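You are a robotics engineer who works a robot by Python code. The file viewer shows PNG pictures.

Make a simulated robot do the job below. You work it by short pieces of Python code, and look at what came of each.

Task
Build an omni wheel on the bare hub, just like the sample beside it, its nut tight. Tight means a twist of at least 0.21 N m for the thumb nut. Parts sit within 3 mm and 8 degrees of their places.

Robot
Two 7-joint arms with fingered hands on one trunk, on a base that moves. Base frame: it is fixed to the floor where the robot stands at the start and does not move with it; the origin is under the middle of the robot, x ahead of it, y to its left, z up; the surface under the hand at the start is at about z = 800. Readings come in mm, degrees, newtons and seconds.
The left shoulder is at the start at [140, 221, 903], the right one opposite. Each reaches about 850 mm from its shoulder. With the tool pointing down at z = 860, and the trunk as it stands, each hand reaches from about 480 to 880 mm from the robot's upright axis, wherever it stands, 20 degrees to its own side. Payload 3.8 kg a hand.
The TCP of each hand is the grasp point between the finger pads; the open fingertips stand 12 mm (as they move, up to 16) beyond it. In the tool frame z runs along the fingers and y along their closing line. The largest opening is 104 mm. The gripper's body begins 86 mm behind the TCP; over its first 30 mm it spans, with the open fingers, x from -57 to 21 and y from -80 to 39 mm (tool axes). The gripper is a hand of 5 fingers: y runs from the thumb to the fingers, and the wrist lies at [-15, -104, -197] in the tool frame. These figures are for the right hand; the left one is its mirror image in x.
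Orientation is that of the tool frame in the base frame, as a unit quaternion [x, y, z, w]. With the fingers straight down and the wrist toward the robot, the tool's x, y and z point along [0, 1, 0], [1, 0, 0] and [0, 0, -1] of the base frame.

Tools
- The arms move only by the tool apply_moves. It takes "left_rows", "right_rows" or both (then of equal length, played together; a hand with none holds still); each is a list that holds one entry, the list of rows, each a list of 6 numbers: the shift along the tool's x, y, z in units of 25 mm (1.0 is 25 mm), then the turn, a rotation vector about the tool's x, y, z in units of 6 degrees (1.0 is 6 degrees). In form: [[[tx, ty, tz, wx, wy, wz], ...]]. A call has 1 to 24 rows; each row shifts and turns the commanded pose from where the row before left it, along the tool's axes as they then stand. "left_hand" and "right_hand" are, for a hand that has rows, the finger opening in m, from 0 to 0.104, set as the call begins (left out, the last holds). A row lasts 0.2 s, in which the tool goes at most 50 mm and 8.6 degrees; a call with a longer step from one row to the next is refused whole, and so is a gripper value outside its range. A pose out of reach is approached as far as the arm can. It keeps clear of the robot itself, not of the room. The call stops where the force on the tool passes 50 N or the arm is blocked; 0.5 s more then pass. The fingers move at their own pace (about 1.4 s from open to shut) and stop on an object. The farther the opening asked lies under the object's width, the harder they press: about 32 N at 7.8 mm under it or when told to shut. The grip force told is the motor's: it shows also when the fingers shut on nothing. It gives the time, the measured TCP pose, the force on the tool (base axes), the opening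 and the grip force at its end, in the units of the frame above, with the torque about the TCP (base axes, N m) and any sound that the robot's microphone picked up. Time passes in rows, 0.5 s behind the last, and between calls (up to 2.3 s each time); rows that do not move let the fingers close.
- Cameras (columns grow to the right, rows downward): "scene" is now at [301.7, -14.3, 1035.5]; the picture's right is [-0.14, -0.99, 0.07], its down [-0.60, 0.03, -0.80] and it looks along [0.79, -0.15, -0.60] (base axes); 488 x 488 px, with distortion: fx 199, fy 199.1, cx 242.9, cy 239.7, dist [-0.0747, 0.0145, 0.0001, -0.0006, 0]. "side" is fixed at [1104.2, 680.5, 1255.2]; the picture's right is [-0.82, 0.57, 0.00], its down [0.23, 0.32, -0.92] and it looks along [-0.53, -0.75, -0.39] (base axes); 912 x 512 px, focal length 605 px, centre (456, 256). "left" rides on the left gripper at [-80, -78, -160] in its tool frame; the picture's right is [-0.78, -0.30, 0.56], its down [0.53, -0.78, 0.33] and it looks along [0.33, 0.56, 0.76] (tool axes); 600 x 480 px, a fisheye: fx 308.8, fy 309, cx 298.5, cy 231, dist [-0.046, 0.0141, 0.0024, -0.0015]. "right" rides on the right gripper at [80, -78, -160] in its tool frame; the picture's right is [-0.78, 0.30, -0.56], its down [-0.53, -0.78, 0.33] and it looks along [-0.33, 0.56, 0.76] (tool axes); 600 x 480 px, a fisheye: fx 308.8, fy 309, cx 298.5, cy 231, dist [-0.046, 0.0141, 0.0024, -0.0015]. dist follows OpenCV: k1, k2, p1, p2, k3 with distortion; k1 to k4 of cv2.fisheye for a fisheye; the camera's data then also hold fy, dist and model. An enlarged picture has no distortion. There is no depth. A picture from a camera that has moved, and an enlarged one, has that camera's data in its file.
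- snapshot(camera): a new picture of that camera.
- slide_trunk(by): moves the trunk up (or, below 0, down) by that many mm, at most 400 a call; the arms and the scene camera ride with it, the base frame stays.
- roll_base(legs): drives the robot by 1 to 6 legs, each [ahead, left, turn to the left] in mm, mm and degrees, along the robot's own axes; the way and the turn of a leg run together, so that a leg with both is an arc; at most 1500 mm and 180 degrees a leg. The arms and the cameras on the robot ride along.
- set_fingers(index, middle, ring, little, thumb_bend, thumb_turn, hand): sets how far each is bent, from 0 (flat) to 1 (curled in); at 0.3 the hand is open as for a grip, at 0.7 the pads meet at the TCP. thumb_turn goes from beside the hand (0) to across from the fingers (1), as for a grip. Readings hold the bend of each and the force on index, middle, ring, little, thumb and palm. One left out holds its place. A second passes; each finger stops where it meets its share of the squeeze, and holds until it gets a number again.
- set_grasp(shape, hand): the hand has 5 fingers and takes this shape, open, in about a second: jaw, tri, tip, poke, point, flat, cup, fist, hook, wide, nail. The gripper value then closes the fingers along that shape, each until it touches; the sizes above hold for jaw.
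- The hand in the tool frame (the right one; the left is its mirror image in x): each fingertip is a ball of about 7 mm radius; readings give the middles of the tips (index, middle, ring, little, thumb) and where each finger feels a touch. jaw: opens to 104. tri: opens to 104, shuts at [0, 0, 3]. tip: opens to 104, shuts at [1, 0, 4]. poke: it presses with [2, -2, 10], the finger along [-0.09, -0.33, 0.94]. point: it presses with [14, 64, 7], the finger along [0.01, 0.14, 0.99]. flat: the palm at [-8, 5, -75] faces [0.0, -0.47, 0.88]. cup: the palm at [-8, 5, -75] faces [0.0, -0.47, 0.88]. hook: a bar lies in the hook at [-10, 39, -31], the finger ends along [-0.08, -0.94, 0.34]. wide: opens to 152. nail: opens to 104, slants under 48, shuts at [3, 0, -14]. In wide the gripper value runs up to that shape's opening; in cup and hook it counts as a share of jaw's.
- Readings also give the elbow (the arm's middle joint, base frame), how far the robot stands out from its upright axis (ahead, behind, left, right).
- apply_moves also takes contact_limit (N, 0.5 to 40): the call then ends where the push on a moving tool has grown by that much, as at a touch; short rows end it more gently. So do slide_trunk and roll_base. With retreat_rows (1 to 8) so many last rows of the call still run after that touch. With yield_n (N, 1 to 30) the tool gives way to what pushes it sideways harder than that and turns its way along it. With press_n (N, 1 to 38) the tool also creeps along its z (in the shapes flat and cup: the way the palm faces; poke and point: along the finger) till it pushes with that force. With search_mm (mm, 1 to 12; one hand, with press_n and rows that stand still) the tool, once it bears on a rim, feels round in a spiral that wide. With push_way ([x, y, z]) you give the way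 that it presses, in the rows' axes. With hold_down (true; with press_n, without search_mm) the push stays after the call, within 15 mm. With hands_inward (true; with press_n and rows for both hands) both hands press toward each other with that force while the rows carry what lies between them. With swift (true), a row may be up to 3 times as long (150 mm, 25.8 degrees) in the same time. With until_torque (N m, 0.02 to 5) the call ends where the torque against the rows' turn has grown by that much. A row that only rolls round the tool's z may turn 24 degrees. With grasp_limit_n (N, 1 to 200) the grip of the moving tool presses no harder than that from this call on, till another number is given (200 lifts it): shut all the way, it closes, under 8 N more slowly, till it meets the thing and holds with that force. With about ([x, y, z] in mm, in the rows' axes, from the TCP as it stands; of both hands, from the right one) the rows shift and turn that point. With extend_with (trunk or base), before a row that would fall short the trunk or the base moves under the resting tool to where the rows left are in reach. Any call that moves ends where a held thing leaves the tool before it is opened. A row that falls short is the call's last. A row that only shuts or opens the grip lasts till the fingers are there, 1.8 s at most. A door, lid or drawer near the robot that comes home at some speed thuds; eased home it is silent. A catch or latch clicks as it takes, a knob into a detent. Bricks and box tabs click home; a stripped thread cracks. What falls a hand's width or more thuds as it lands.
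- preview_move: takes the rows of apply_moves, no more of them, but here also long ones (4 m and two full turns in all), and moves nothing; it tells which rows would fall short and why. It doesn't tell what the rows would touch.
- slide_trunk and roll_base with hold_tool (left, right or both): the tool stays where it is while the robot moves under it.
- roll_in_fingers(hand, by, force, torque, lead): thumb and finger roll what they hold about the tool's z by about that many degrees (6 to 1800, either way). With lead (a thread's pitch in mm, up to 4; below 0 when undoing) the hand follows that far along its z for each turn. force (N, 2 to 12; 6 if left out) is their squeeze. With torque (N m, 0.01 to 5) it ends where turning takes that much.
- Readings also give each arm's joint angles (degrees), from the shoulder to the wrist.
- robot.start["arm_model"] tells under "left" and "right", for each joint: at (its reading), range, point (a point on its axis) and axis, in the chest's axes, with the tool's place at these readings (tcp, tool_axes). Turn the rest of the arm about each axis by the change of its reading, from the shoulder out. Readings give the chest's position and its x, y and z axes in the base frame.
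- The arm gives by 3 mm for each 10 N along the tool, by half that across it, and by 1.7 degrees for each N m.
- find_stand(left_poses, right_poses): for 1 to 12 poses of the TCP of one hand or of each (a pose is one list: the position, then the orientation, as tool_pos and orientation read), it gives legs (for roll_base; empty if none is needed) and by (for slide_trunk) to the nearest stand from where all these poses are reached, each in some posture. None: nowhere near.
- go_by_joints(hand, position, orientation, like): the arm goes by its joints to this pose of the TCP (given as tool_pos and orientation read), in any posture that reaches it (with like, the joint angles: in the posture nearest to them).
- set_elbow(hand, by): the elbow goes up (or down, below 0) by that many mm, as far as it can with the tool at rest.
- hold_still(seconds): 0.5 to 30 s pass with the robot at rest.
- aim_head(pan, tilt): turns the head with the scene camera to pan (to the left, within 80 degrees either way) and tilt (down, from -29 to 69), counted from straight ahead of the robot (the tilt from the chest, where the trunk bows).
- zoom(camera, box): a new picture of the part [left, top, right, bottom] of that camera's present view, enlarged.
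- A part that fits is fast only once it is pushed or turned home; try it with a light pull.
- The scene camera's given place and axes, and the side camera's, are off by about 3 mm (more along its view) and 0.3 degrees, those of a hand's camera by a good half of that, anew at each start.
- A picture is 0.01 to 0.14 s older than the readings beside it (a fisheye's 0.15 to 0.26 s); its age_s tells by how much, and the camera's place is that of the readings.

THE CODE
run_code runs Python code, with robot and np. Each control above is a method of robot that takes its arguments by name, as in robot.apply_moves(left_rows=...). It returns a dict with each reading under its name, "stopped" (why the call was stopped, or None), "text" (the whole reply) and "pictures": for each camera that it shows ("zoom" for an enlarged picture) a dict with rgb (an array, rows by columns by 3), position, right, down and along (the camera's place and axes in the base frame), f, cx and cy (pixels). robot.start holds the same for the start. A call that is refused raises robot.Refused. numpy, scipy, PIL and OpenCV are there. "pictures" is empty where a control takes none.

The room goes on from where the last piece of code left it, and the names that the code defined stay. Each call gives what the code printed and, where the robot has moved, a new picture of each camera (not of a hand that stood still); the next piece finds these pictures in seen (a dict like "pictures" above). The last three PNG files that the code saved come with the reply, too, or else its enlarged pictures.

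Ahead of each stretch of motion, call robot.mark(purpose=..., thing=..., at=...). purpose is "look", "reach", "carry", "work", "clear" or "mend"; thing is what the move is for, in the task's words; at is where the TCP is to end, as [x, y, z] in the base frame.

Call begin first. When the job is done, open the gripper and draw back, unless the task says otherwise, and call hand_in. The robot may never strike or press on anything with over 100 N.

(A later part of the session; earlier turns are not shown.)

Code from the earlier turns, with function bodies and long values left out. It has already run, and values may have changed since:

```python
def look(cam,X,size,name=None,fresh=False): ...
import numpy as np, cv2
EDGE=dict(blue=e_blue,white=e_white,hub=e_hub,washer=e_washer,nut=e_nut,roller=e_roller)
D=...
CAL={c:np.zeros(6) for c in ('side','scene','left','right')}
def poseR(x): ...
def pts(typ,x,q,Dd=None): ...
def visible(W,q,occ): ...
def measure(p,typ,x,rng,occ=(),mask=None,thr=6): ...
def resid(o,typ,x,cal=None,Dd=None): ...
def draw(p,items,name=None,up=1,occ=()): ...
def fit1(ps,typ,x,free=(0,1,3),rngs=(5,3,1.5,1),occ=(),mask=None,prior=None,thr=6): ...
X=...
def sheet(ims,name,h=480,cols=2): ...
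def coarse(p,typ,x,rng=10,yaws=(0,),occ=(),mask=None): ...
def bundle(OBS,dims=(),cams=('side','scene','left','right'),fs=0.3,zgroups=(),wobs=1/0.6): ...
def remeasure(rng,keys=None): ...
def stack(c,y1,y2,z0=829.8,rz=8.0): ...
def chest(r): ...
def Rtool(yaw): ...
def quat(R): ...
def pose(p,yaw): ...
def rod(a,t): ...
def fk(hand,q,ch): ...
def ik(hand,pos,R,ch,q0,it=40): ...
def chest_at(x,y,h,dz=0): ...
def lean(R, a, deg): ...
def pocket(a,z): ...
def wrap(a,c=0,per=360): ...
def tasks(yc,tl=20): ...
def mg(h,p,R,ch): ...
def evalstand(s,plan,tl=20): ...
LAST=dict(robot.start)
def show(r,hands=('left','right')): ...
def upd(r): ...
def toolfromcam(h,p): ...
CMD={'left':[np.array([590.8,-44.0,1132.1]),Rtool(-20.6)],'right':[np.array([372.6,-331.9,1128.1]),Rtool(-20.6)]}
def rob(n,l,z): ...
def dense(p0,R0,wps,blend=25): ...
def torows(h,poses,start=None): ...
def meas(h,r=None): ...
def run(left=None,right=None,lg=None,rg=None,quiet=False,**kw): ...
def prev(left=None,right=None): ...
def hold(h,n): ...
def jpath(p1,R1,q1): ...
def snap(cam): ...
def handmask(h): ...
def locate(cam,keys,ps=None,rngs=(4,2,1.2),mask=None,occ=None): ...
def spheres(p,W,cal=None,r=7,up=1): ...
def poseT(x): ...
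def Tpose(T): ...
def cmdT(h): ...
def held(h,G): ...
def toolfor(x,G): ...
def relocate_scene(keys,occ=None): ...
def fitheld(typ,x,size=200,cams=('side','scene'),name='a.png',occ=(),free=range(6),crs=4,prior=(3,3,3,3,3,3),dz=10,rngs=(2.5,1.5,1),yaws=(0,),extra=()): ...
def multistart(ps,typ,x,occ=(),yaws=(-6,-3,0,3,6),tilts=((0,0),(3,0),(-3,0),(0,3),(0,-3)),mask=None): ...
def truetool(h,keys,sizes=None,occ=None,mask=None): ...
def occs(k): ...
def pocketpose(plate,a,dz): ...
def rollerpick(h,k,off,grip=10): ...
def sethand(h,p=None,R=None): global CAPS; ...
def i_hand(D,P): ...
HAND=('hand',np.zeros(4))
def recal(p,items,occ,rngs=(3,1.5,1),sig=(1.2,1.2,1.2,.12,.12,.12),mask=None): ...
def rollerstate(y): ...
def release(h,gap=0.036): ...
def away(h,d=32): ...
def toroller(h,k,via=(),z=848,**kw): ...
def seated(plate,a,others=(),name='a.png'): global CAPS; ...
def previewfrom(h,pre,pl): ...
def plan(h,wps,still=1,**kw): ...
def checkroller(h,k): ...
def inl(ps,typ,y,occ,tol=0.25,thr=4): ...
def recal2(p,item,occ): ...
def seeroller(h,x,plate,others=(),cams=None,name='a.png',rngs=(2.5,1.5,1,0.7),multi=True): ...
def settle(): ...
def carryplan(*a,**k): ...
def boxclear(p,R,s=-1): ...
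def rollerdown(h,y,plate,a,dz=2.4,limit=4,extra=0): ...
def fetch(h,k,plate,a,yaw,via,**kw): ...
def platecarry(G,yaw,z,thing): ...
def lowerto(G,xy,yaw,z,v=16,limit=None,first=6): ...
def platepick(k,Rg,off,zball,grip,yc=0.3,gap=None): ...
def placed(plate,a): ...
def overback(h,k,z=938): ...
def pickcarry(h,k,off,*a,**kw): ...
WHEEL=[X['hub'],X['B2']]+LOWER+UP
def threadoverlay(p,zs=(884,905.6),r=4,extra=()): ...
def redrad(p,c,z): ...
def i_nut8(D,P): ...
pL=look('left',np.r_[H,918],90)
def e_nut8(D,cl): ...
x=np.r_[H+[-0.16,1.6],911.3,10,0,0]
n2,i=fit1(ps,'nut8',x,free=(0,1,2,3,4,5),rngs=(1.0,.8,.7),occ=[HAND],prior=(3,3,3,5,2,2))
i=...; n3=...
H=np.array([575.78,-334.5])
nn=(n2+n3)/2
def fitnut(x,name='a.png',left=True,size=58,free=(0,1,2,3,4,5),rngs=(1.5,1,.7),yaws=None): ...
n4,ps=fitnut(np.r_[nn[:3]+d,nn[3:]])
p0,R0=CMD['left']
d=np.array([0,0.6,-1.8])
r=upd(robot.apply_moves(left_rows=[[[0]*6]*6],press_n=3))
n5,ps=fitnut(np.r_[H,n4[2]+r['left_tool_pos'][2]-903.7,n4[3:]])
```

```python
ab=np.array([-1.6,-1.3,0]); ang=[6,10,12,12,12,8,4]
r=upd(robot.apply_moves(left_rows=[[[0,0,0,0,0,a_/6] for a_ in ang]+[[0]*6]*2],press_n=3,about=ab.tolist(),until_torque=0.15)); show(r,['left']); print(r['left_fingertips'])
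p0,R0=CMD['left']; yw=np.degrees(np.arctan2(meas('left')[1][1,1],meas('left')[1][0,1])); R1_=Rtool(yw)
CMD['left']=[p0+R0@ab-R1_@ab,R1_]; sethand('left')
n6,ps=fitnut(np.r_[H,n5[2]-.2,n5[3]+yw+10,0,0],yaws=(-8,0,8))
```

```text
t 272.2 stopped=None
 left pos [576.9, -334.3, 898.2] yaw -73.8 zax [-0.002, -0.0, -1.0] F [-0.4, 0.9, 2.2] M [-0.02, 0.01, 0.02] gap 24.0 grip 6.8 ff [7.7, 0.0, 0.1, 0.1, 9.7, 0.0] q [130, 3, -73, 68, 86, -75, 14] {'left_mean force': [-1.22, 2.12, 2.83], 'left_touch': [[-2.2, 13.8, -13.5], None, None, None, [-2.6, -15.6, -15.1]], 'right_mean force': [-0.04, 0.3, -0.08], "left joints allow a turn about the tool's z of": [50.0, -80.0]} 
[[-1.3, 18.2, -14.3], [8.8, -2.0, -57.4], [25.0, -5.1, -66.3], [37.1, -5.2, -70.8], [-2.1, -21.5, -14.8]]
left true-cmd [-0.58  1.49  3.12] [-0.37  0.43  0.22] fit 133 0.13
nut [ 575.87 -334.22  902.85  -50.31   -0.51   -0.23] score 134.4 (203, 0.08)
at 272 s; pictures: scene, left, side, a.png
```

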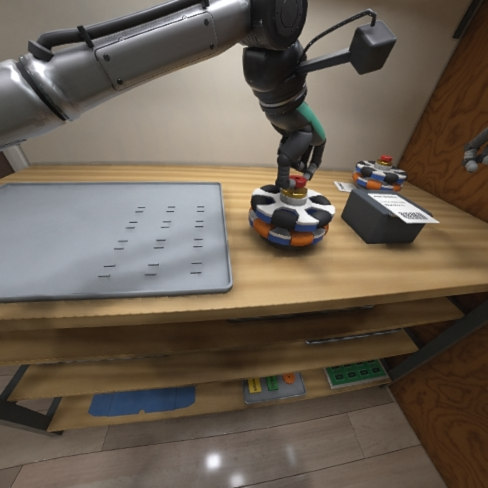

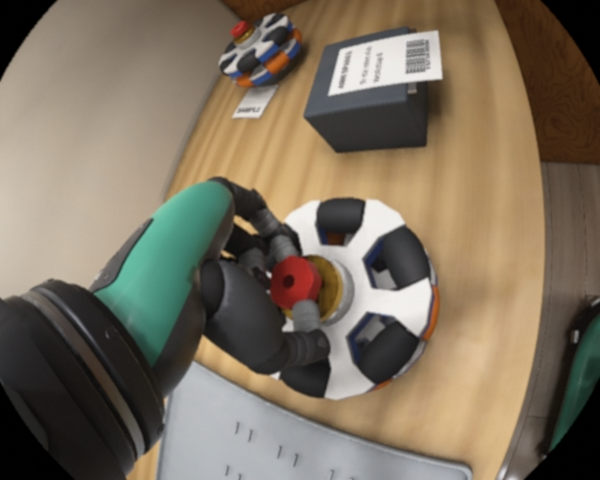

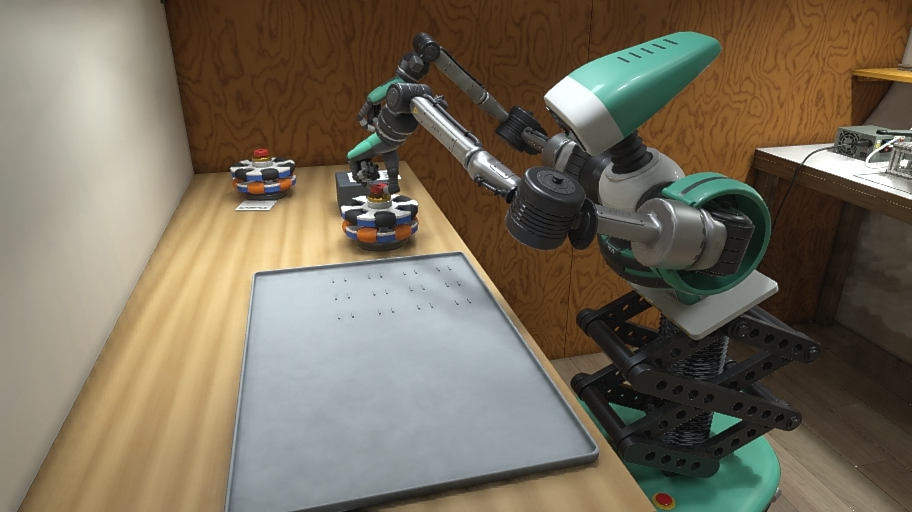

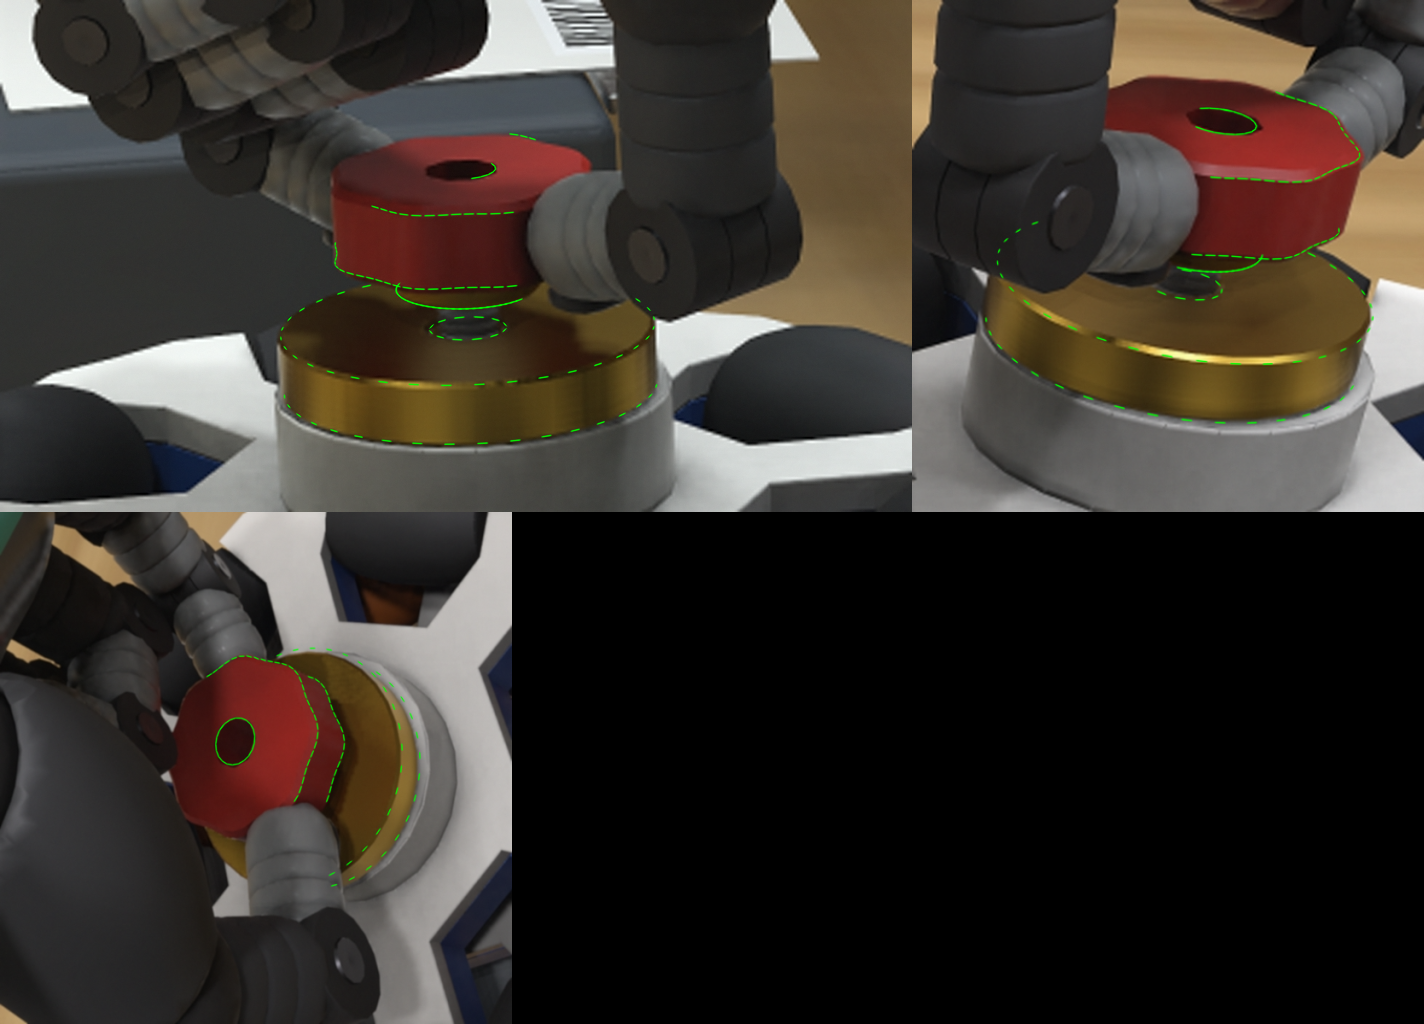

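```python
r=upd(robot.apply_moves(left_rows=[[[0,0,-1.3/25,0,0,0],[0,0,-1.2/25,0,0,0],[0]*6,[0]*6,[0]*6]])); show(r,['left']); print(r['left_fingertips'])
CMD['left'][0]=CMD['left'][0]+[0,0,2.5]; sethand('left')
n7,ps=fitnut(n6.copy(),left=False)
```

```text
t 273.3 stopped=None
 left pos [577.1, -335.5, 898.9] yaw -73.8 zax [-0.004, -0.001, -1.0] F [-1.4, 2.5, -0.5] M [-0.03, -0.04, -0.03] gap 23.5 grip 7.2 ff [6.8, 0.1, 0.0, 0.0, 9.7, 0.0] q [130, 2, -72, 67, 86, -75, 14] {'left_mean force': [-1.07, 2.75, -0.46], 'left_touch': [[-1.4, 14.3, -13.0], None, None, None, [-2.3, -16.1, -14.0]], 'right_mean force': [-0.42, -0.22, 0.05], "left joints allow a turn about the tool's z of": [50.0, -80.0]} 
[[-1.9, 18.7, -13.3], [8.8, -2.0, -57.4], [25.0, -5.1, -66.3], [37.1, -5.2, -70.8], [-2.1, -22.0, -14.7]]
nut [ 575.8  -334.74  902.7   -49.15   -0.3    -0.07] score 103.9 (154, 0.09)
at 273 s; pictures: scene, side, a.png
```

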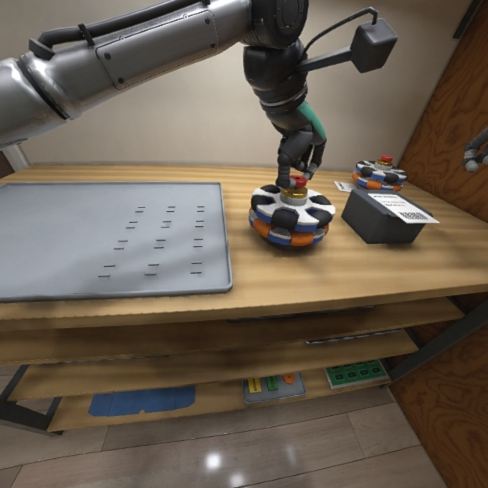

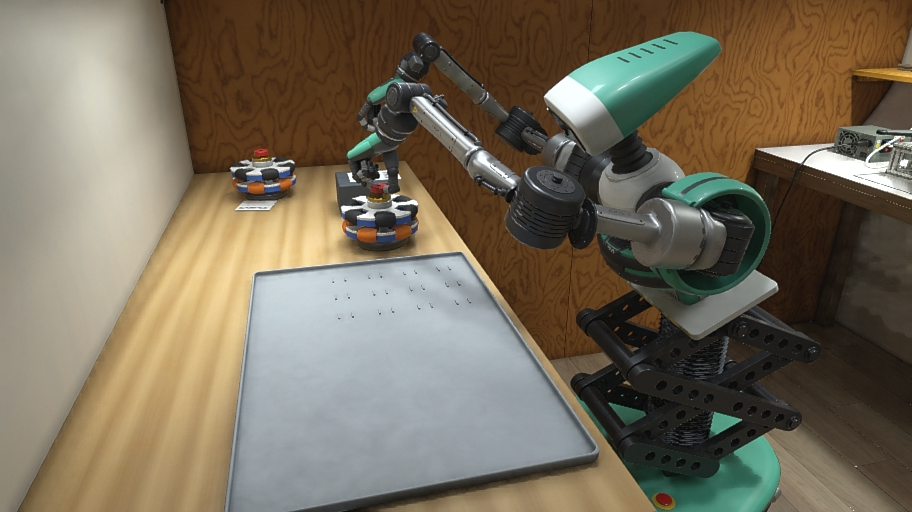

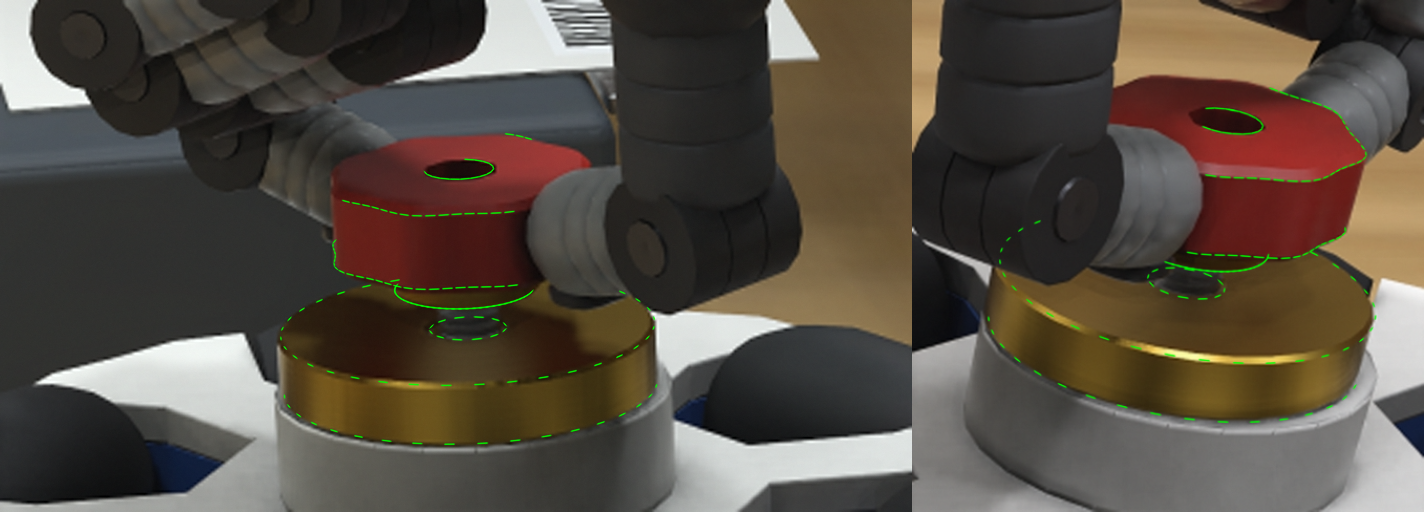

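```python
r=upd(robot.apply_moves(left_rows=[[[0,-1.6/25,-0.4/25,0,0,0],[0]*6,[0]*6]])); show(r,['left'])
CMD['left'][0]=CMD['left'][0]+CMD['left'][1]@[0,-1.6,-.4]
r=upd(robot.roll_in_fingers(hand='left',by=360,force=6,torque=0.12,lead=1.25)); show(r,['left']); print(r['left_fingertips'])
CMD['left'][0]=CMD['left'][0]+[0,0,-1.25]; sethand('left')
n8,ps=fitnut(np.r_[H,n7[2]-1.25,n7[3],0,0],yaws=(-20,-10,0,10,20))
```

```text
t 274.0 stopped=None
 left pos [576.9, -335.1, 899.0] yaw -73.8 zax [-0.004, -0.001, -1.0] F [0.6, -0.9, -0.7] M [0.07, 0.03, 0.05] gap 23.1 grip 7.0 ff [8.3, 0.1, 0.0, 0.0, 7.0, 0.0] q [130, 3, -72, 68, 86, -76, 14] {'left_mean force': [0.6, -1.09, -0.5], 'left_touch': [[-1.9, 13.7, -13.2], None, None, None, [-2.0, -16.4, -14.0]], 'right_mean force': [0.18, 0.02, 0.03], "left joints allow a turn about the tool's z of": [50.0, -80.0]} 
t 300.3 stopped=None
 left pos [576.5, -334.1, 897.4] yaw -73.8 zax [-0.004, -0.001, -1.0] F [-0.5, -0.1, 0.1] M [-0.02, -0.02, -0.02] gap 31.4 grip 0.1 ff [0.0, 0.0, 0.0, 0.0, 0.1, 0.0] q [130, 3, -72, 68, 86, -75, 14] {'fingers rolled': 359.0, 'strokes': 13} 
[[-3.0, 23.5, -12.6], [9.3, -3.2, -50.9], [25.0, -5.9, -58.7], [36.9, -5.1, -65.5], [-2.5, -24.7, -14.6]]
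left true-cmd [-0.14  0.84  1.5 ] [-0.05  0.34  0.07] fit 133 0.16
nut [ 575.78 -334.3   901.06  -55.36   -0.47   -0.1 ] score 170.9 (254, 0.09)
at 300 s; pictures: scene, left, side, a.png
```

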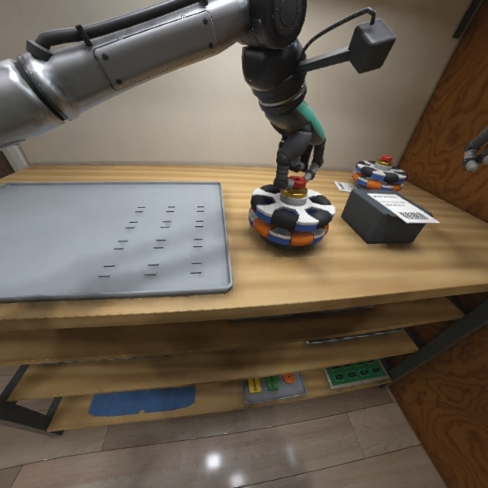

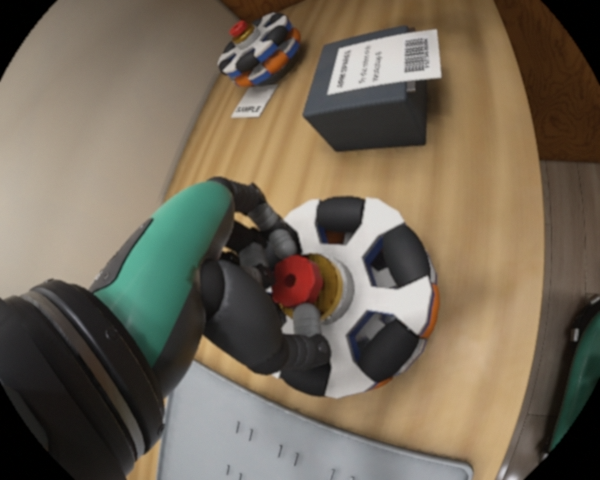

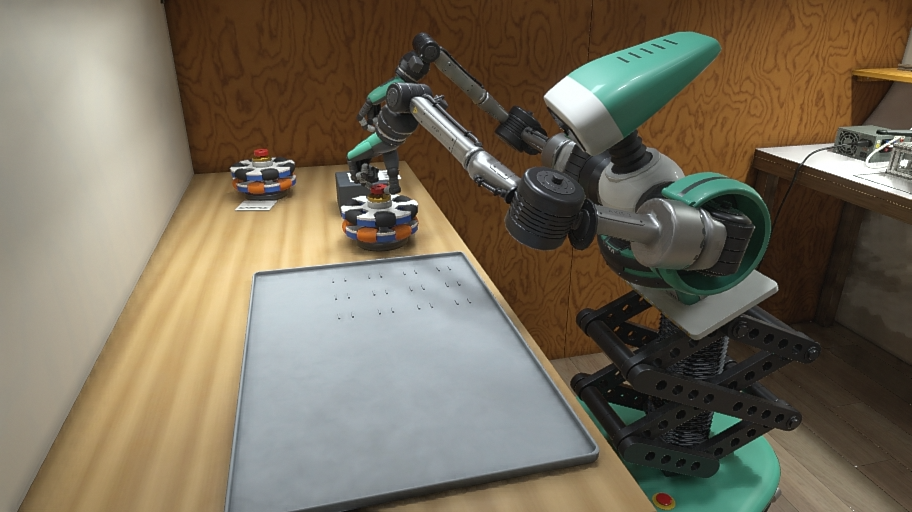

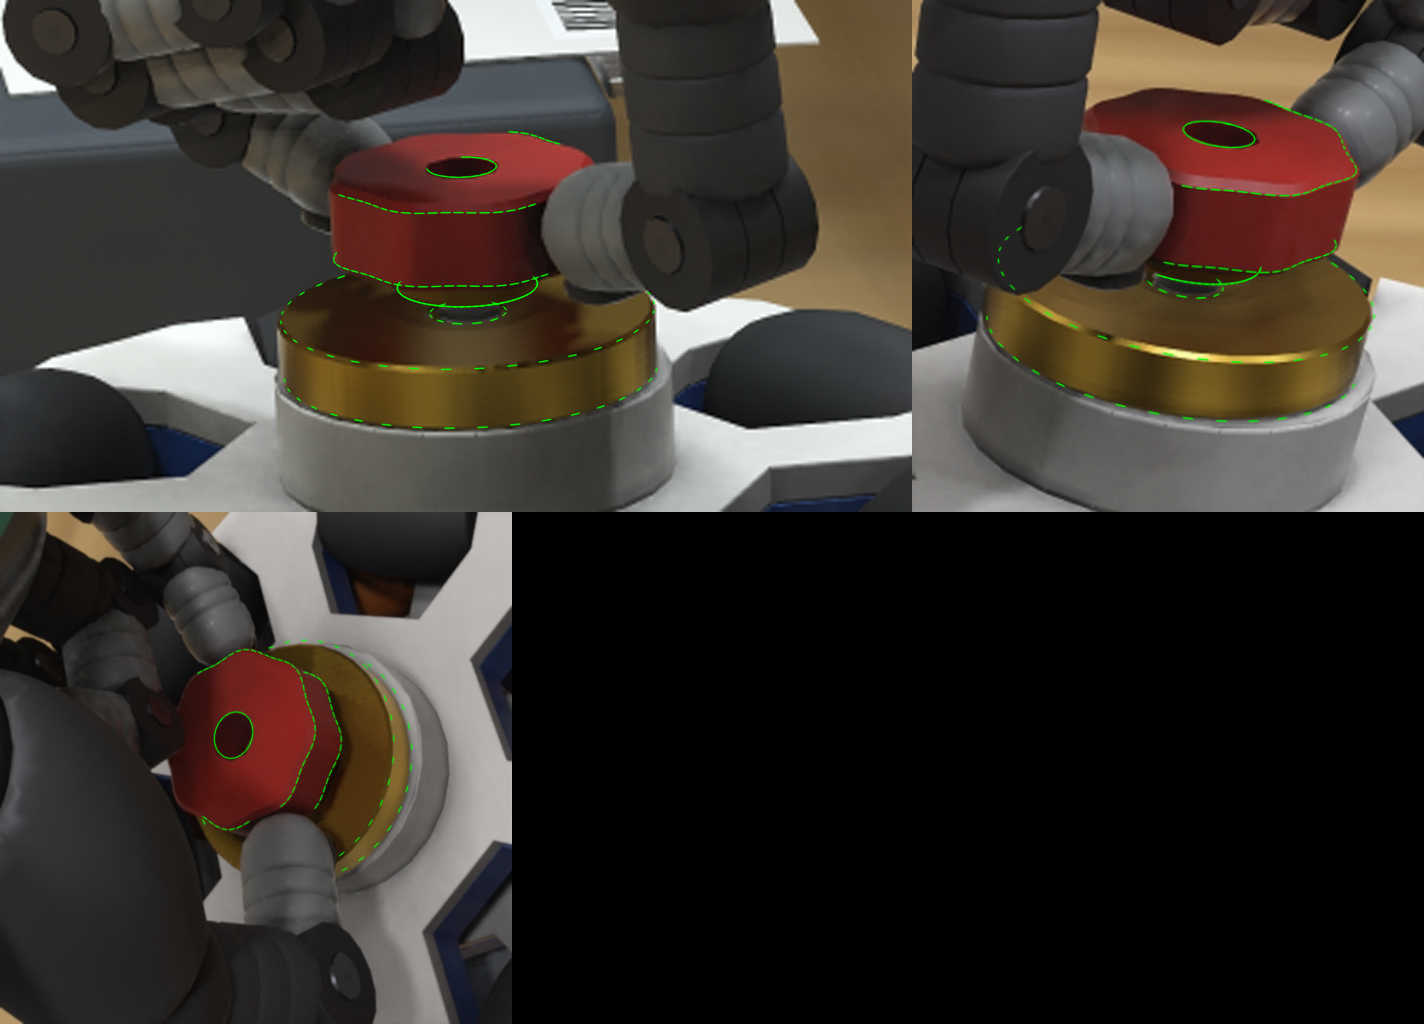

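```python
r=upd(robot.roll_in_fingers(hand='left',by=700,force=6,torque=0.12,lead=1.35)); show(r,['left']); print(r['left_fingertips']); print(r['text'][:300])
fr=r.get('fingers rolled',0); CMD['left'][0]=CMD['left'][0]+[0,0,-1.35*fr/360]; sethand('left')
n9,ps=fitnut(np.r_[H,max(898.1,n8[2]-1.75*fr/360),n8[3],0,0],yaws=(-20,-10,0,10,20))
```

```text
t 357.3 stopped=the twist at the wrist rose to the torque asked for
 left pos [575.7, -336.0, 896.9] yaw -72.5 zax [-0.012, 0.0, -1.0] F [-0.7, 0.7, 0.0] M [0.0, 0.01, -0.04] gap 48.3 grip 0.0 ff [0.0, 0.1, 0.0, 0.0, 0.0, 0.1] q [130, 3, -72, 68, 85, -76, 16] {'fingers rolled': 691.0, 'strokes': 23} 
[[-1.0, 30.4, -14.2], [9.1, -3.2, -46.8], [25.3, -6.8, -54.4], [37.2, -8.3, -62.2], [-0.8, -31.9, -14.3]]
t: 357.3
left_tool_pos: [575.7, -336.0, 896.9]
left_orientation: [0.988, 0.152, -0.006, -0.001]
left_force: [-0.7, 0.7, 0.0]
left_moment: [0.0, 0.01, -0.04]
left_finger_gap: 48.3
left_grasp_force: 0.0
left_shape: nail
left_bend: [0.61, 0.93, 0.95, 0.96, 0.38, 1.0]
left_finger forces: [0.0, 0.1, 0.0,
left true-cmd [-0.61  0.81  2.22] [-0.13  0.72  1.13] fit 131 0.12
nut [ 575.89 -334.27  897.87  -57.88   -0.5    -0.03] score 183.2 (294, 0.11)
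at 357 s; pictures: scene, left, side, a.png
```

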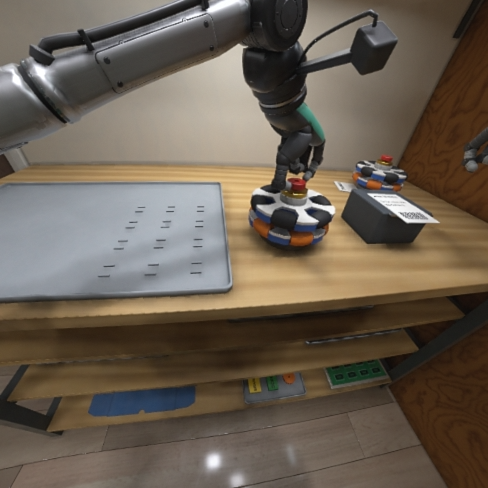

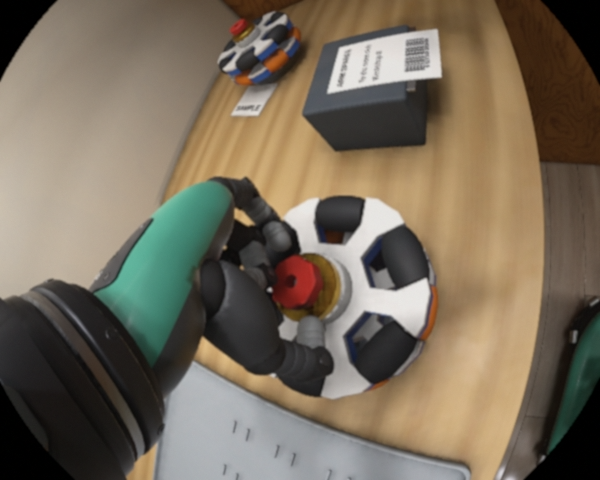

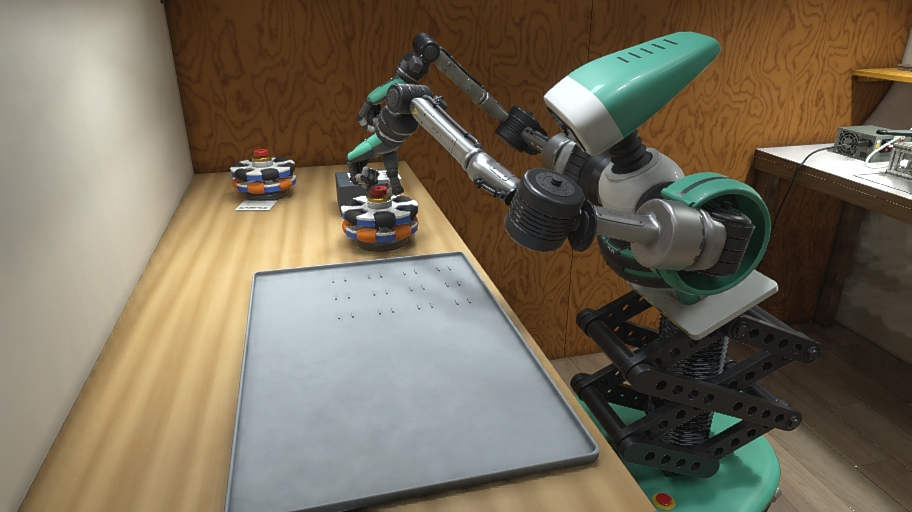

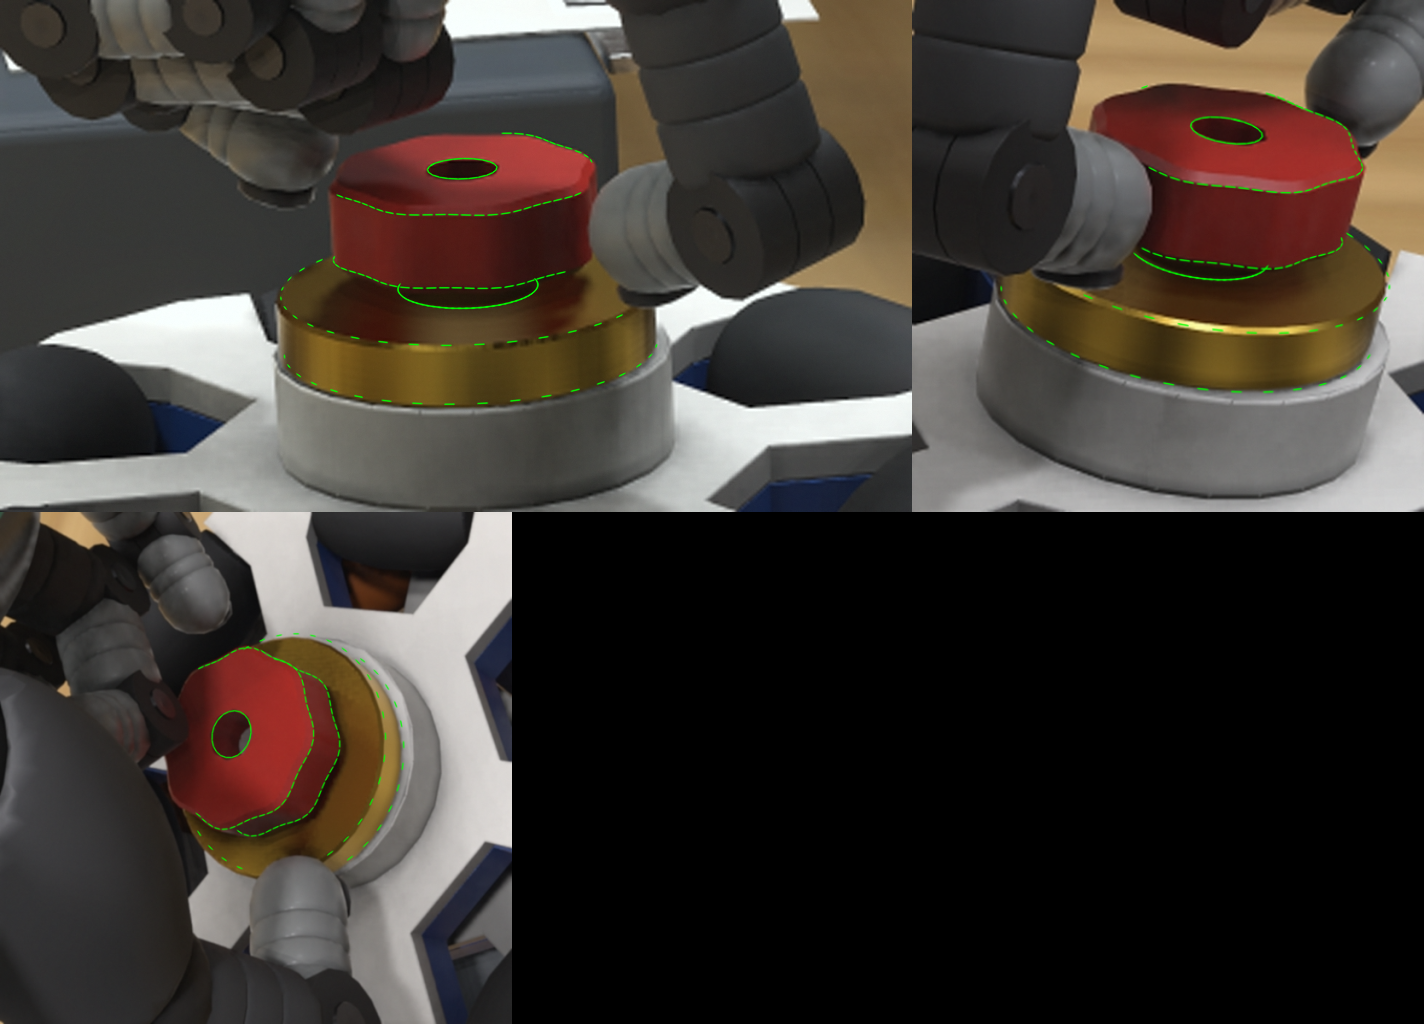

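```python
wsh=('washer',np.r_[H,890.2,0])
pT,RT,c_,_=truetool('left',['W2'],occ=[HAND]+WHEEL+[wsh,('nut8',n9)])
print(pT, meas('left')[0], 'nut in true tool',RT.T@(np.r_[575.85,-334.3,n9[2]]-pT), 'in read tool',meas('left')[1].T@(np.r_[575.85,-334.3,n9[2]]-meas('left')[0]))
t=np.array(LAST['left_fingertips'])[[0,4]]; W=[RT@x+pT for x in t]; print(W)
ps=[look('side',np.r_[H,903],70),look('scene',np.r_[H,903],85)]
sheet([spheres(p,W) for p in ps],'a.png',h=600)
ps=[look('side',np.r_[H,865],220),look('scene',np.r_[H,865],230)]
w2_,i=fit1(ps,'white',np.r_[X['W2'][1][:4],0,0][:6],free=(0,1,2,3),rngs=(2,1.5,1),occ=[HAND]+[o for o in WHEEL if o[0]!='white']); print(w2_,X['W2'],i)
```

```text
left true-cmd [-0.61  0.81  2.23] [-0.13  0.71  1.13] fit 131 0.12
[ 576.89 -334.96  896.8 ] [ 575.7 -336.   896.9] nut in true tool [-0.81 -0.94 -1.06] in read tool [ 0.64 -1.58 -0.97]
[array([ 585.18, -364.24,  910.96]), array([ 566.8 , -304.71,  911.15])]
[ 575.51 -334.9   871.96    9.27    0.      0.  ] ('white', array([ 575.37, -334.59,  872.23,   10.04,   -0.1 ,   -0.04])) (395, 0.13)
at 357 s; pictures: a.png
```

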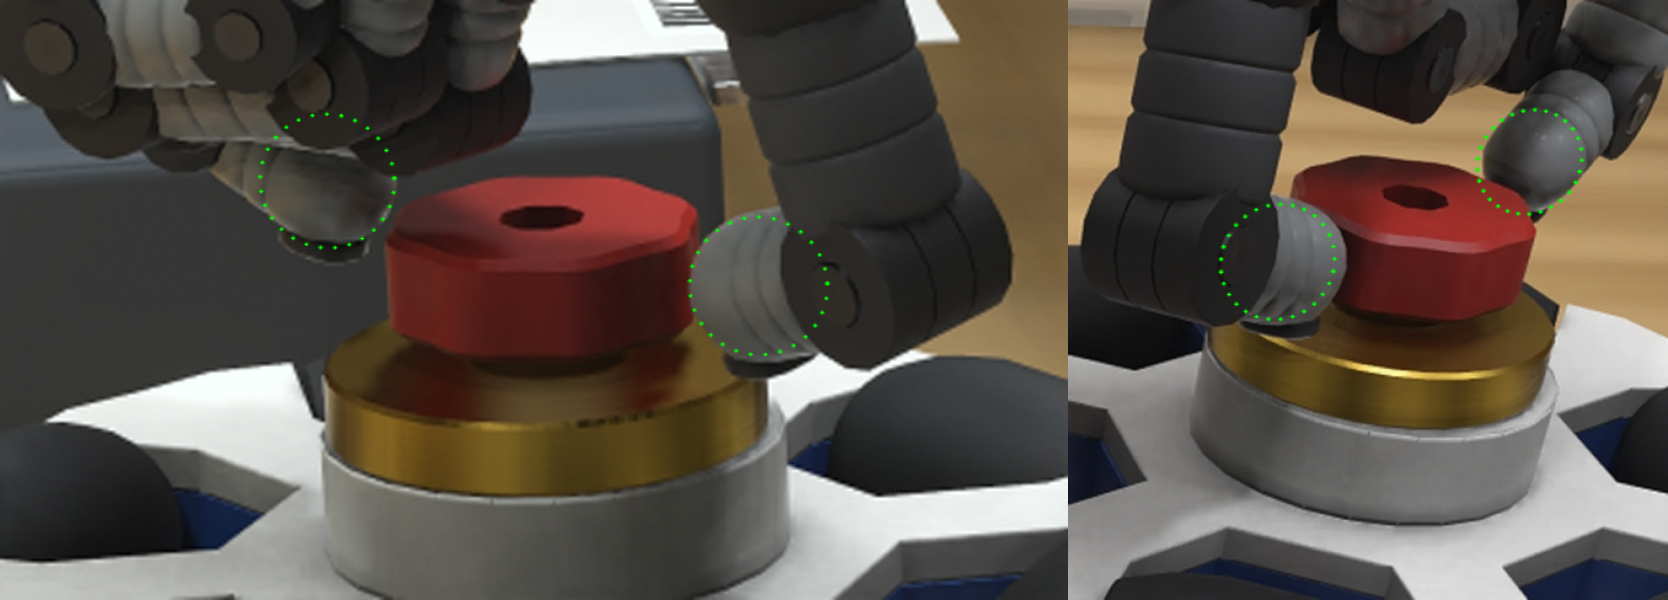

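```python
robot.mark(purpose='work',thing='thumb nut',at=[576,-335,894])
r=upd(robot.apply_moves(left_rows=[[[0.5/25,0,1.3/25,0,0,.5],[0.5/25,0,1.2/25,0,0,.5]]],left_hand=0.040)); show(r,['left'])
r=upd(robot.apply_moves(left_rows=[[[0]*6]*4],left_hand=0.0,grasp_limit_n=20)); show(r,['left']); print(r['left_fingertips'])
pm,Rm=meas('left'); CMD['left']=[pm+[0.5,0,-1.5],Rm]; sethand('left')
n10,ps=fitnut(n9.copy(),left=False)
```

```text
t 358.3 stopped=None
 left pos [577.6, -333.9, 892.7] yaw -78.4 zax [-0.006, -0.003, -1.0] F [-0.8, -0.8, -0.5] M [0.0, -0.01, -0.05] gap 40.5 grip 0.0 ff [0.0, 0.0, 0.0, 0.0, 0.1, 0.0] q [128, 3, -70, 67, 87, -76, 8] {"left joints allow a turn about the tool's z of": [40.0, -90.0]} 
t 360.4 stopped=None
 left pos [578.0, -335.2, 894.1] yaw -78.2 zax [-0.008, 0.001, -1.0] F [0.5, -0.7, 1.2] M [0.09, 0.02, 0.08] gap 23.5 grip 19.6 ff [18.4, 0.0, 0.0, 0.1, 16.9, 0.0] q [128, 2, -70, 66, 87, -76, 8] {'left_mean force': [0.43, -0.91, 0.6], 'left_touch': [[-3.5, 15.4, -13.8], None, None, None, [0.4, -14.7, -11.1]], 'right_mean force': [-0.02, 0.09, 0.13], "left joints allow a turn about the tool's z of": [40.0, -90.0]} 
[[-3.2, 18.7, -13.4], [8.8, -2.9, -57.3], [24.6, -6.3, -63.6], [36.2, -6.0, -69.6], [-2.4, -21.2, -15.0]]
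nut [ 575.91 -334.5   897.8   -57.62   -0.28    0.06] score 96.9 (156, 0.1)
at 360 s; pictures: scene, left, side, a.png
```

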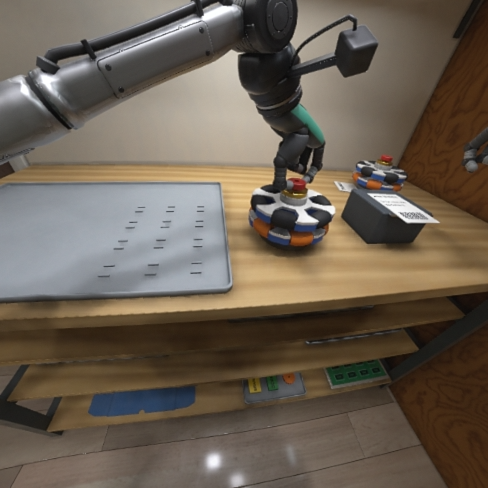

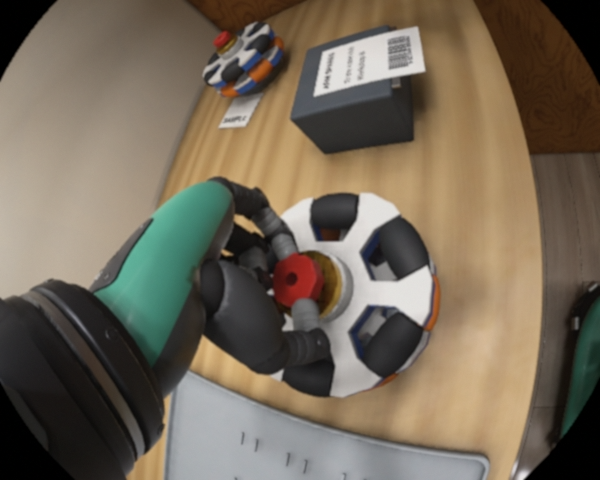

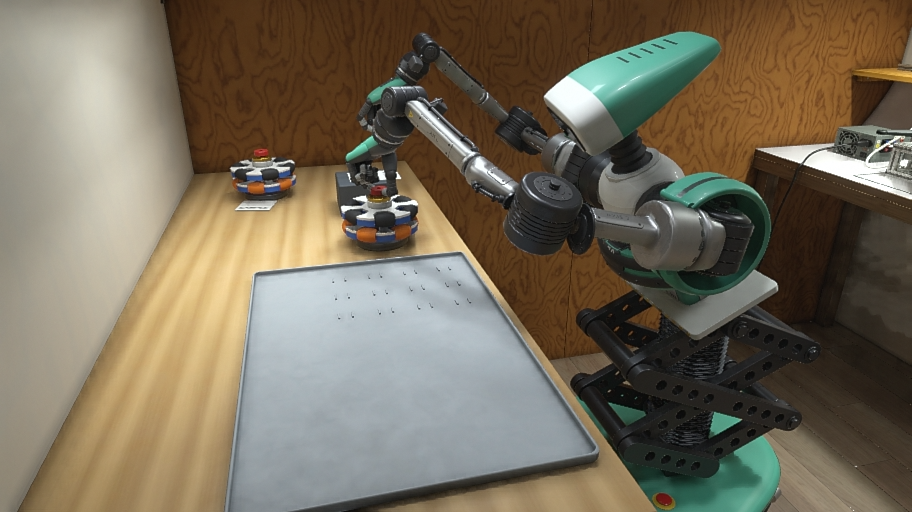

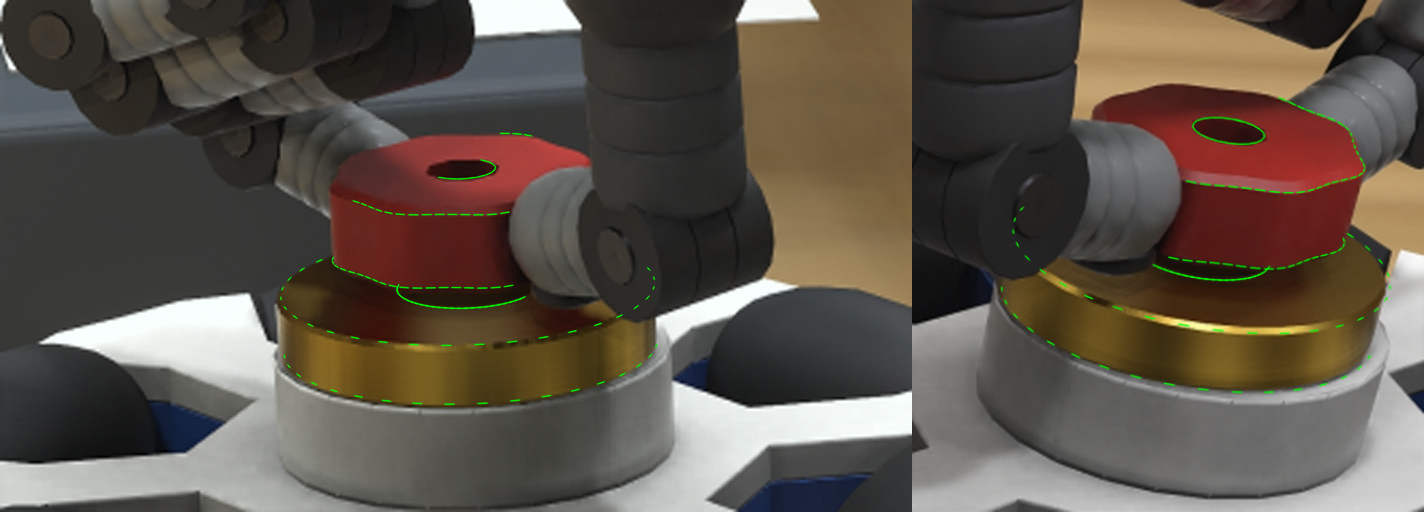

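```python
ab=np.array([-1.8,-1.0,0])
r=upd(robot.apply_moves(left_rows=[[[0,0,0,0,0,2/6]]*16],about=ab.tolist(),until_torque=0.23)); show(r,['left']); print(r['left_fingertips'])
Ms=[r['left_moment']]
for k in range(2): r=upd(robot.hold_still(seconds=0.5)); Ms.append(r['left_moment'])
print(Ms, r['left_mean force'], r['left_finger forces'])
pm,Rm=meas('left'); CMD['left']=[pm+[0.5,0,-1.5],Rm]; sethand('left')
n11,ps=fitnut(n10.copy(),left=False,yaws=(-25,-15,-5))
ps=[look('side',np.r_[H,865],220),look('scene',np.r_[H,865],230)]
w2b,i=fit1(ps,'white',w2_,free=(0,1,2,3),rngs=(4,2,1.5,1),occ=[HAND]+[o for o in WHEEL if o[0]!='white']); print(w2b,i)
```

```text
t 364.1 stopped=None
 left pos [578.2, -335.3, 894.2] yaw -109.9 zax [-0.008, -0.001, -1.0] F [3.6, -3.3, 1.8] M [0.04, 0.01, 0.22] gap 22.4 grip 19.7 ff [19.8, 0.0, 0.0, 0.0, 17.6, 0.1] q [132, -4, -74, 46, 112, -80, -36] {'left_touch': [[-3.0, 14.8, -14.1], None, None, None, [-3.5, -15.2, -14.2]], "left joints allow a turn about the tool's z of": [10.0, -100.0]} 
[[-3.2, 18.7, -13.4], [9.4, -1.5, -59.0], [25.7, -5.0, -65.1], [37.7, -5.3, -70.7], [-4.6, -20.0, -15.1]]
[[0.04, 0.01, 0.22], [0.05, 0.04, 0.19], [0.01, 0.02, 0.2]] [3.15, -2.06, 1.57] [19.7, 0.1, 0.0, 0.0, 20.4, 0.0]
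nut [ 575.74 -334.54  897.71  -82.31   -0.27    0.04] score 102.4 (162, 0.09)
[ 575.42 -334.78  871.95    8.12    0.      0.  ] (396, 0.14)
at 365 s; pictures: scene, left, side, a.png
```

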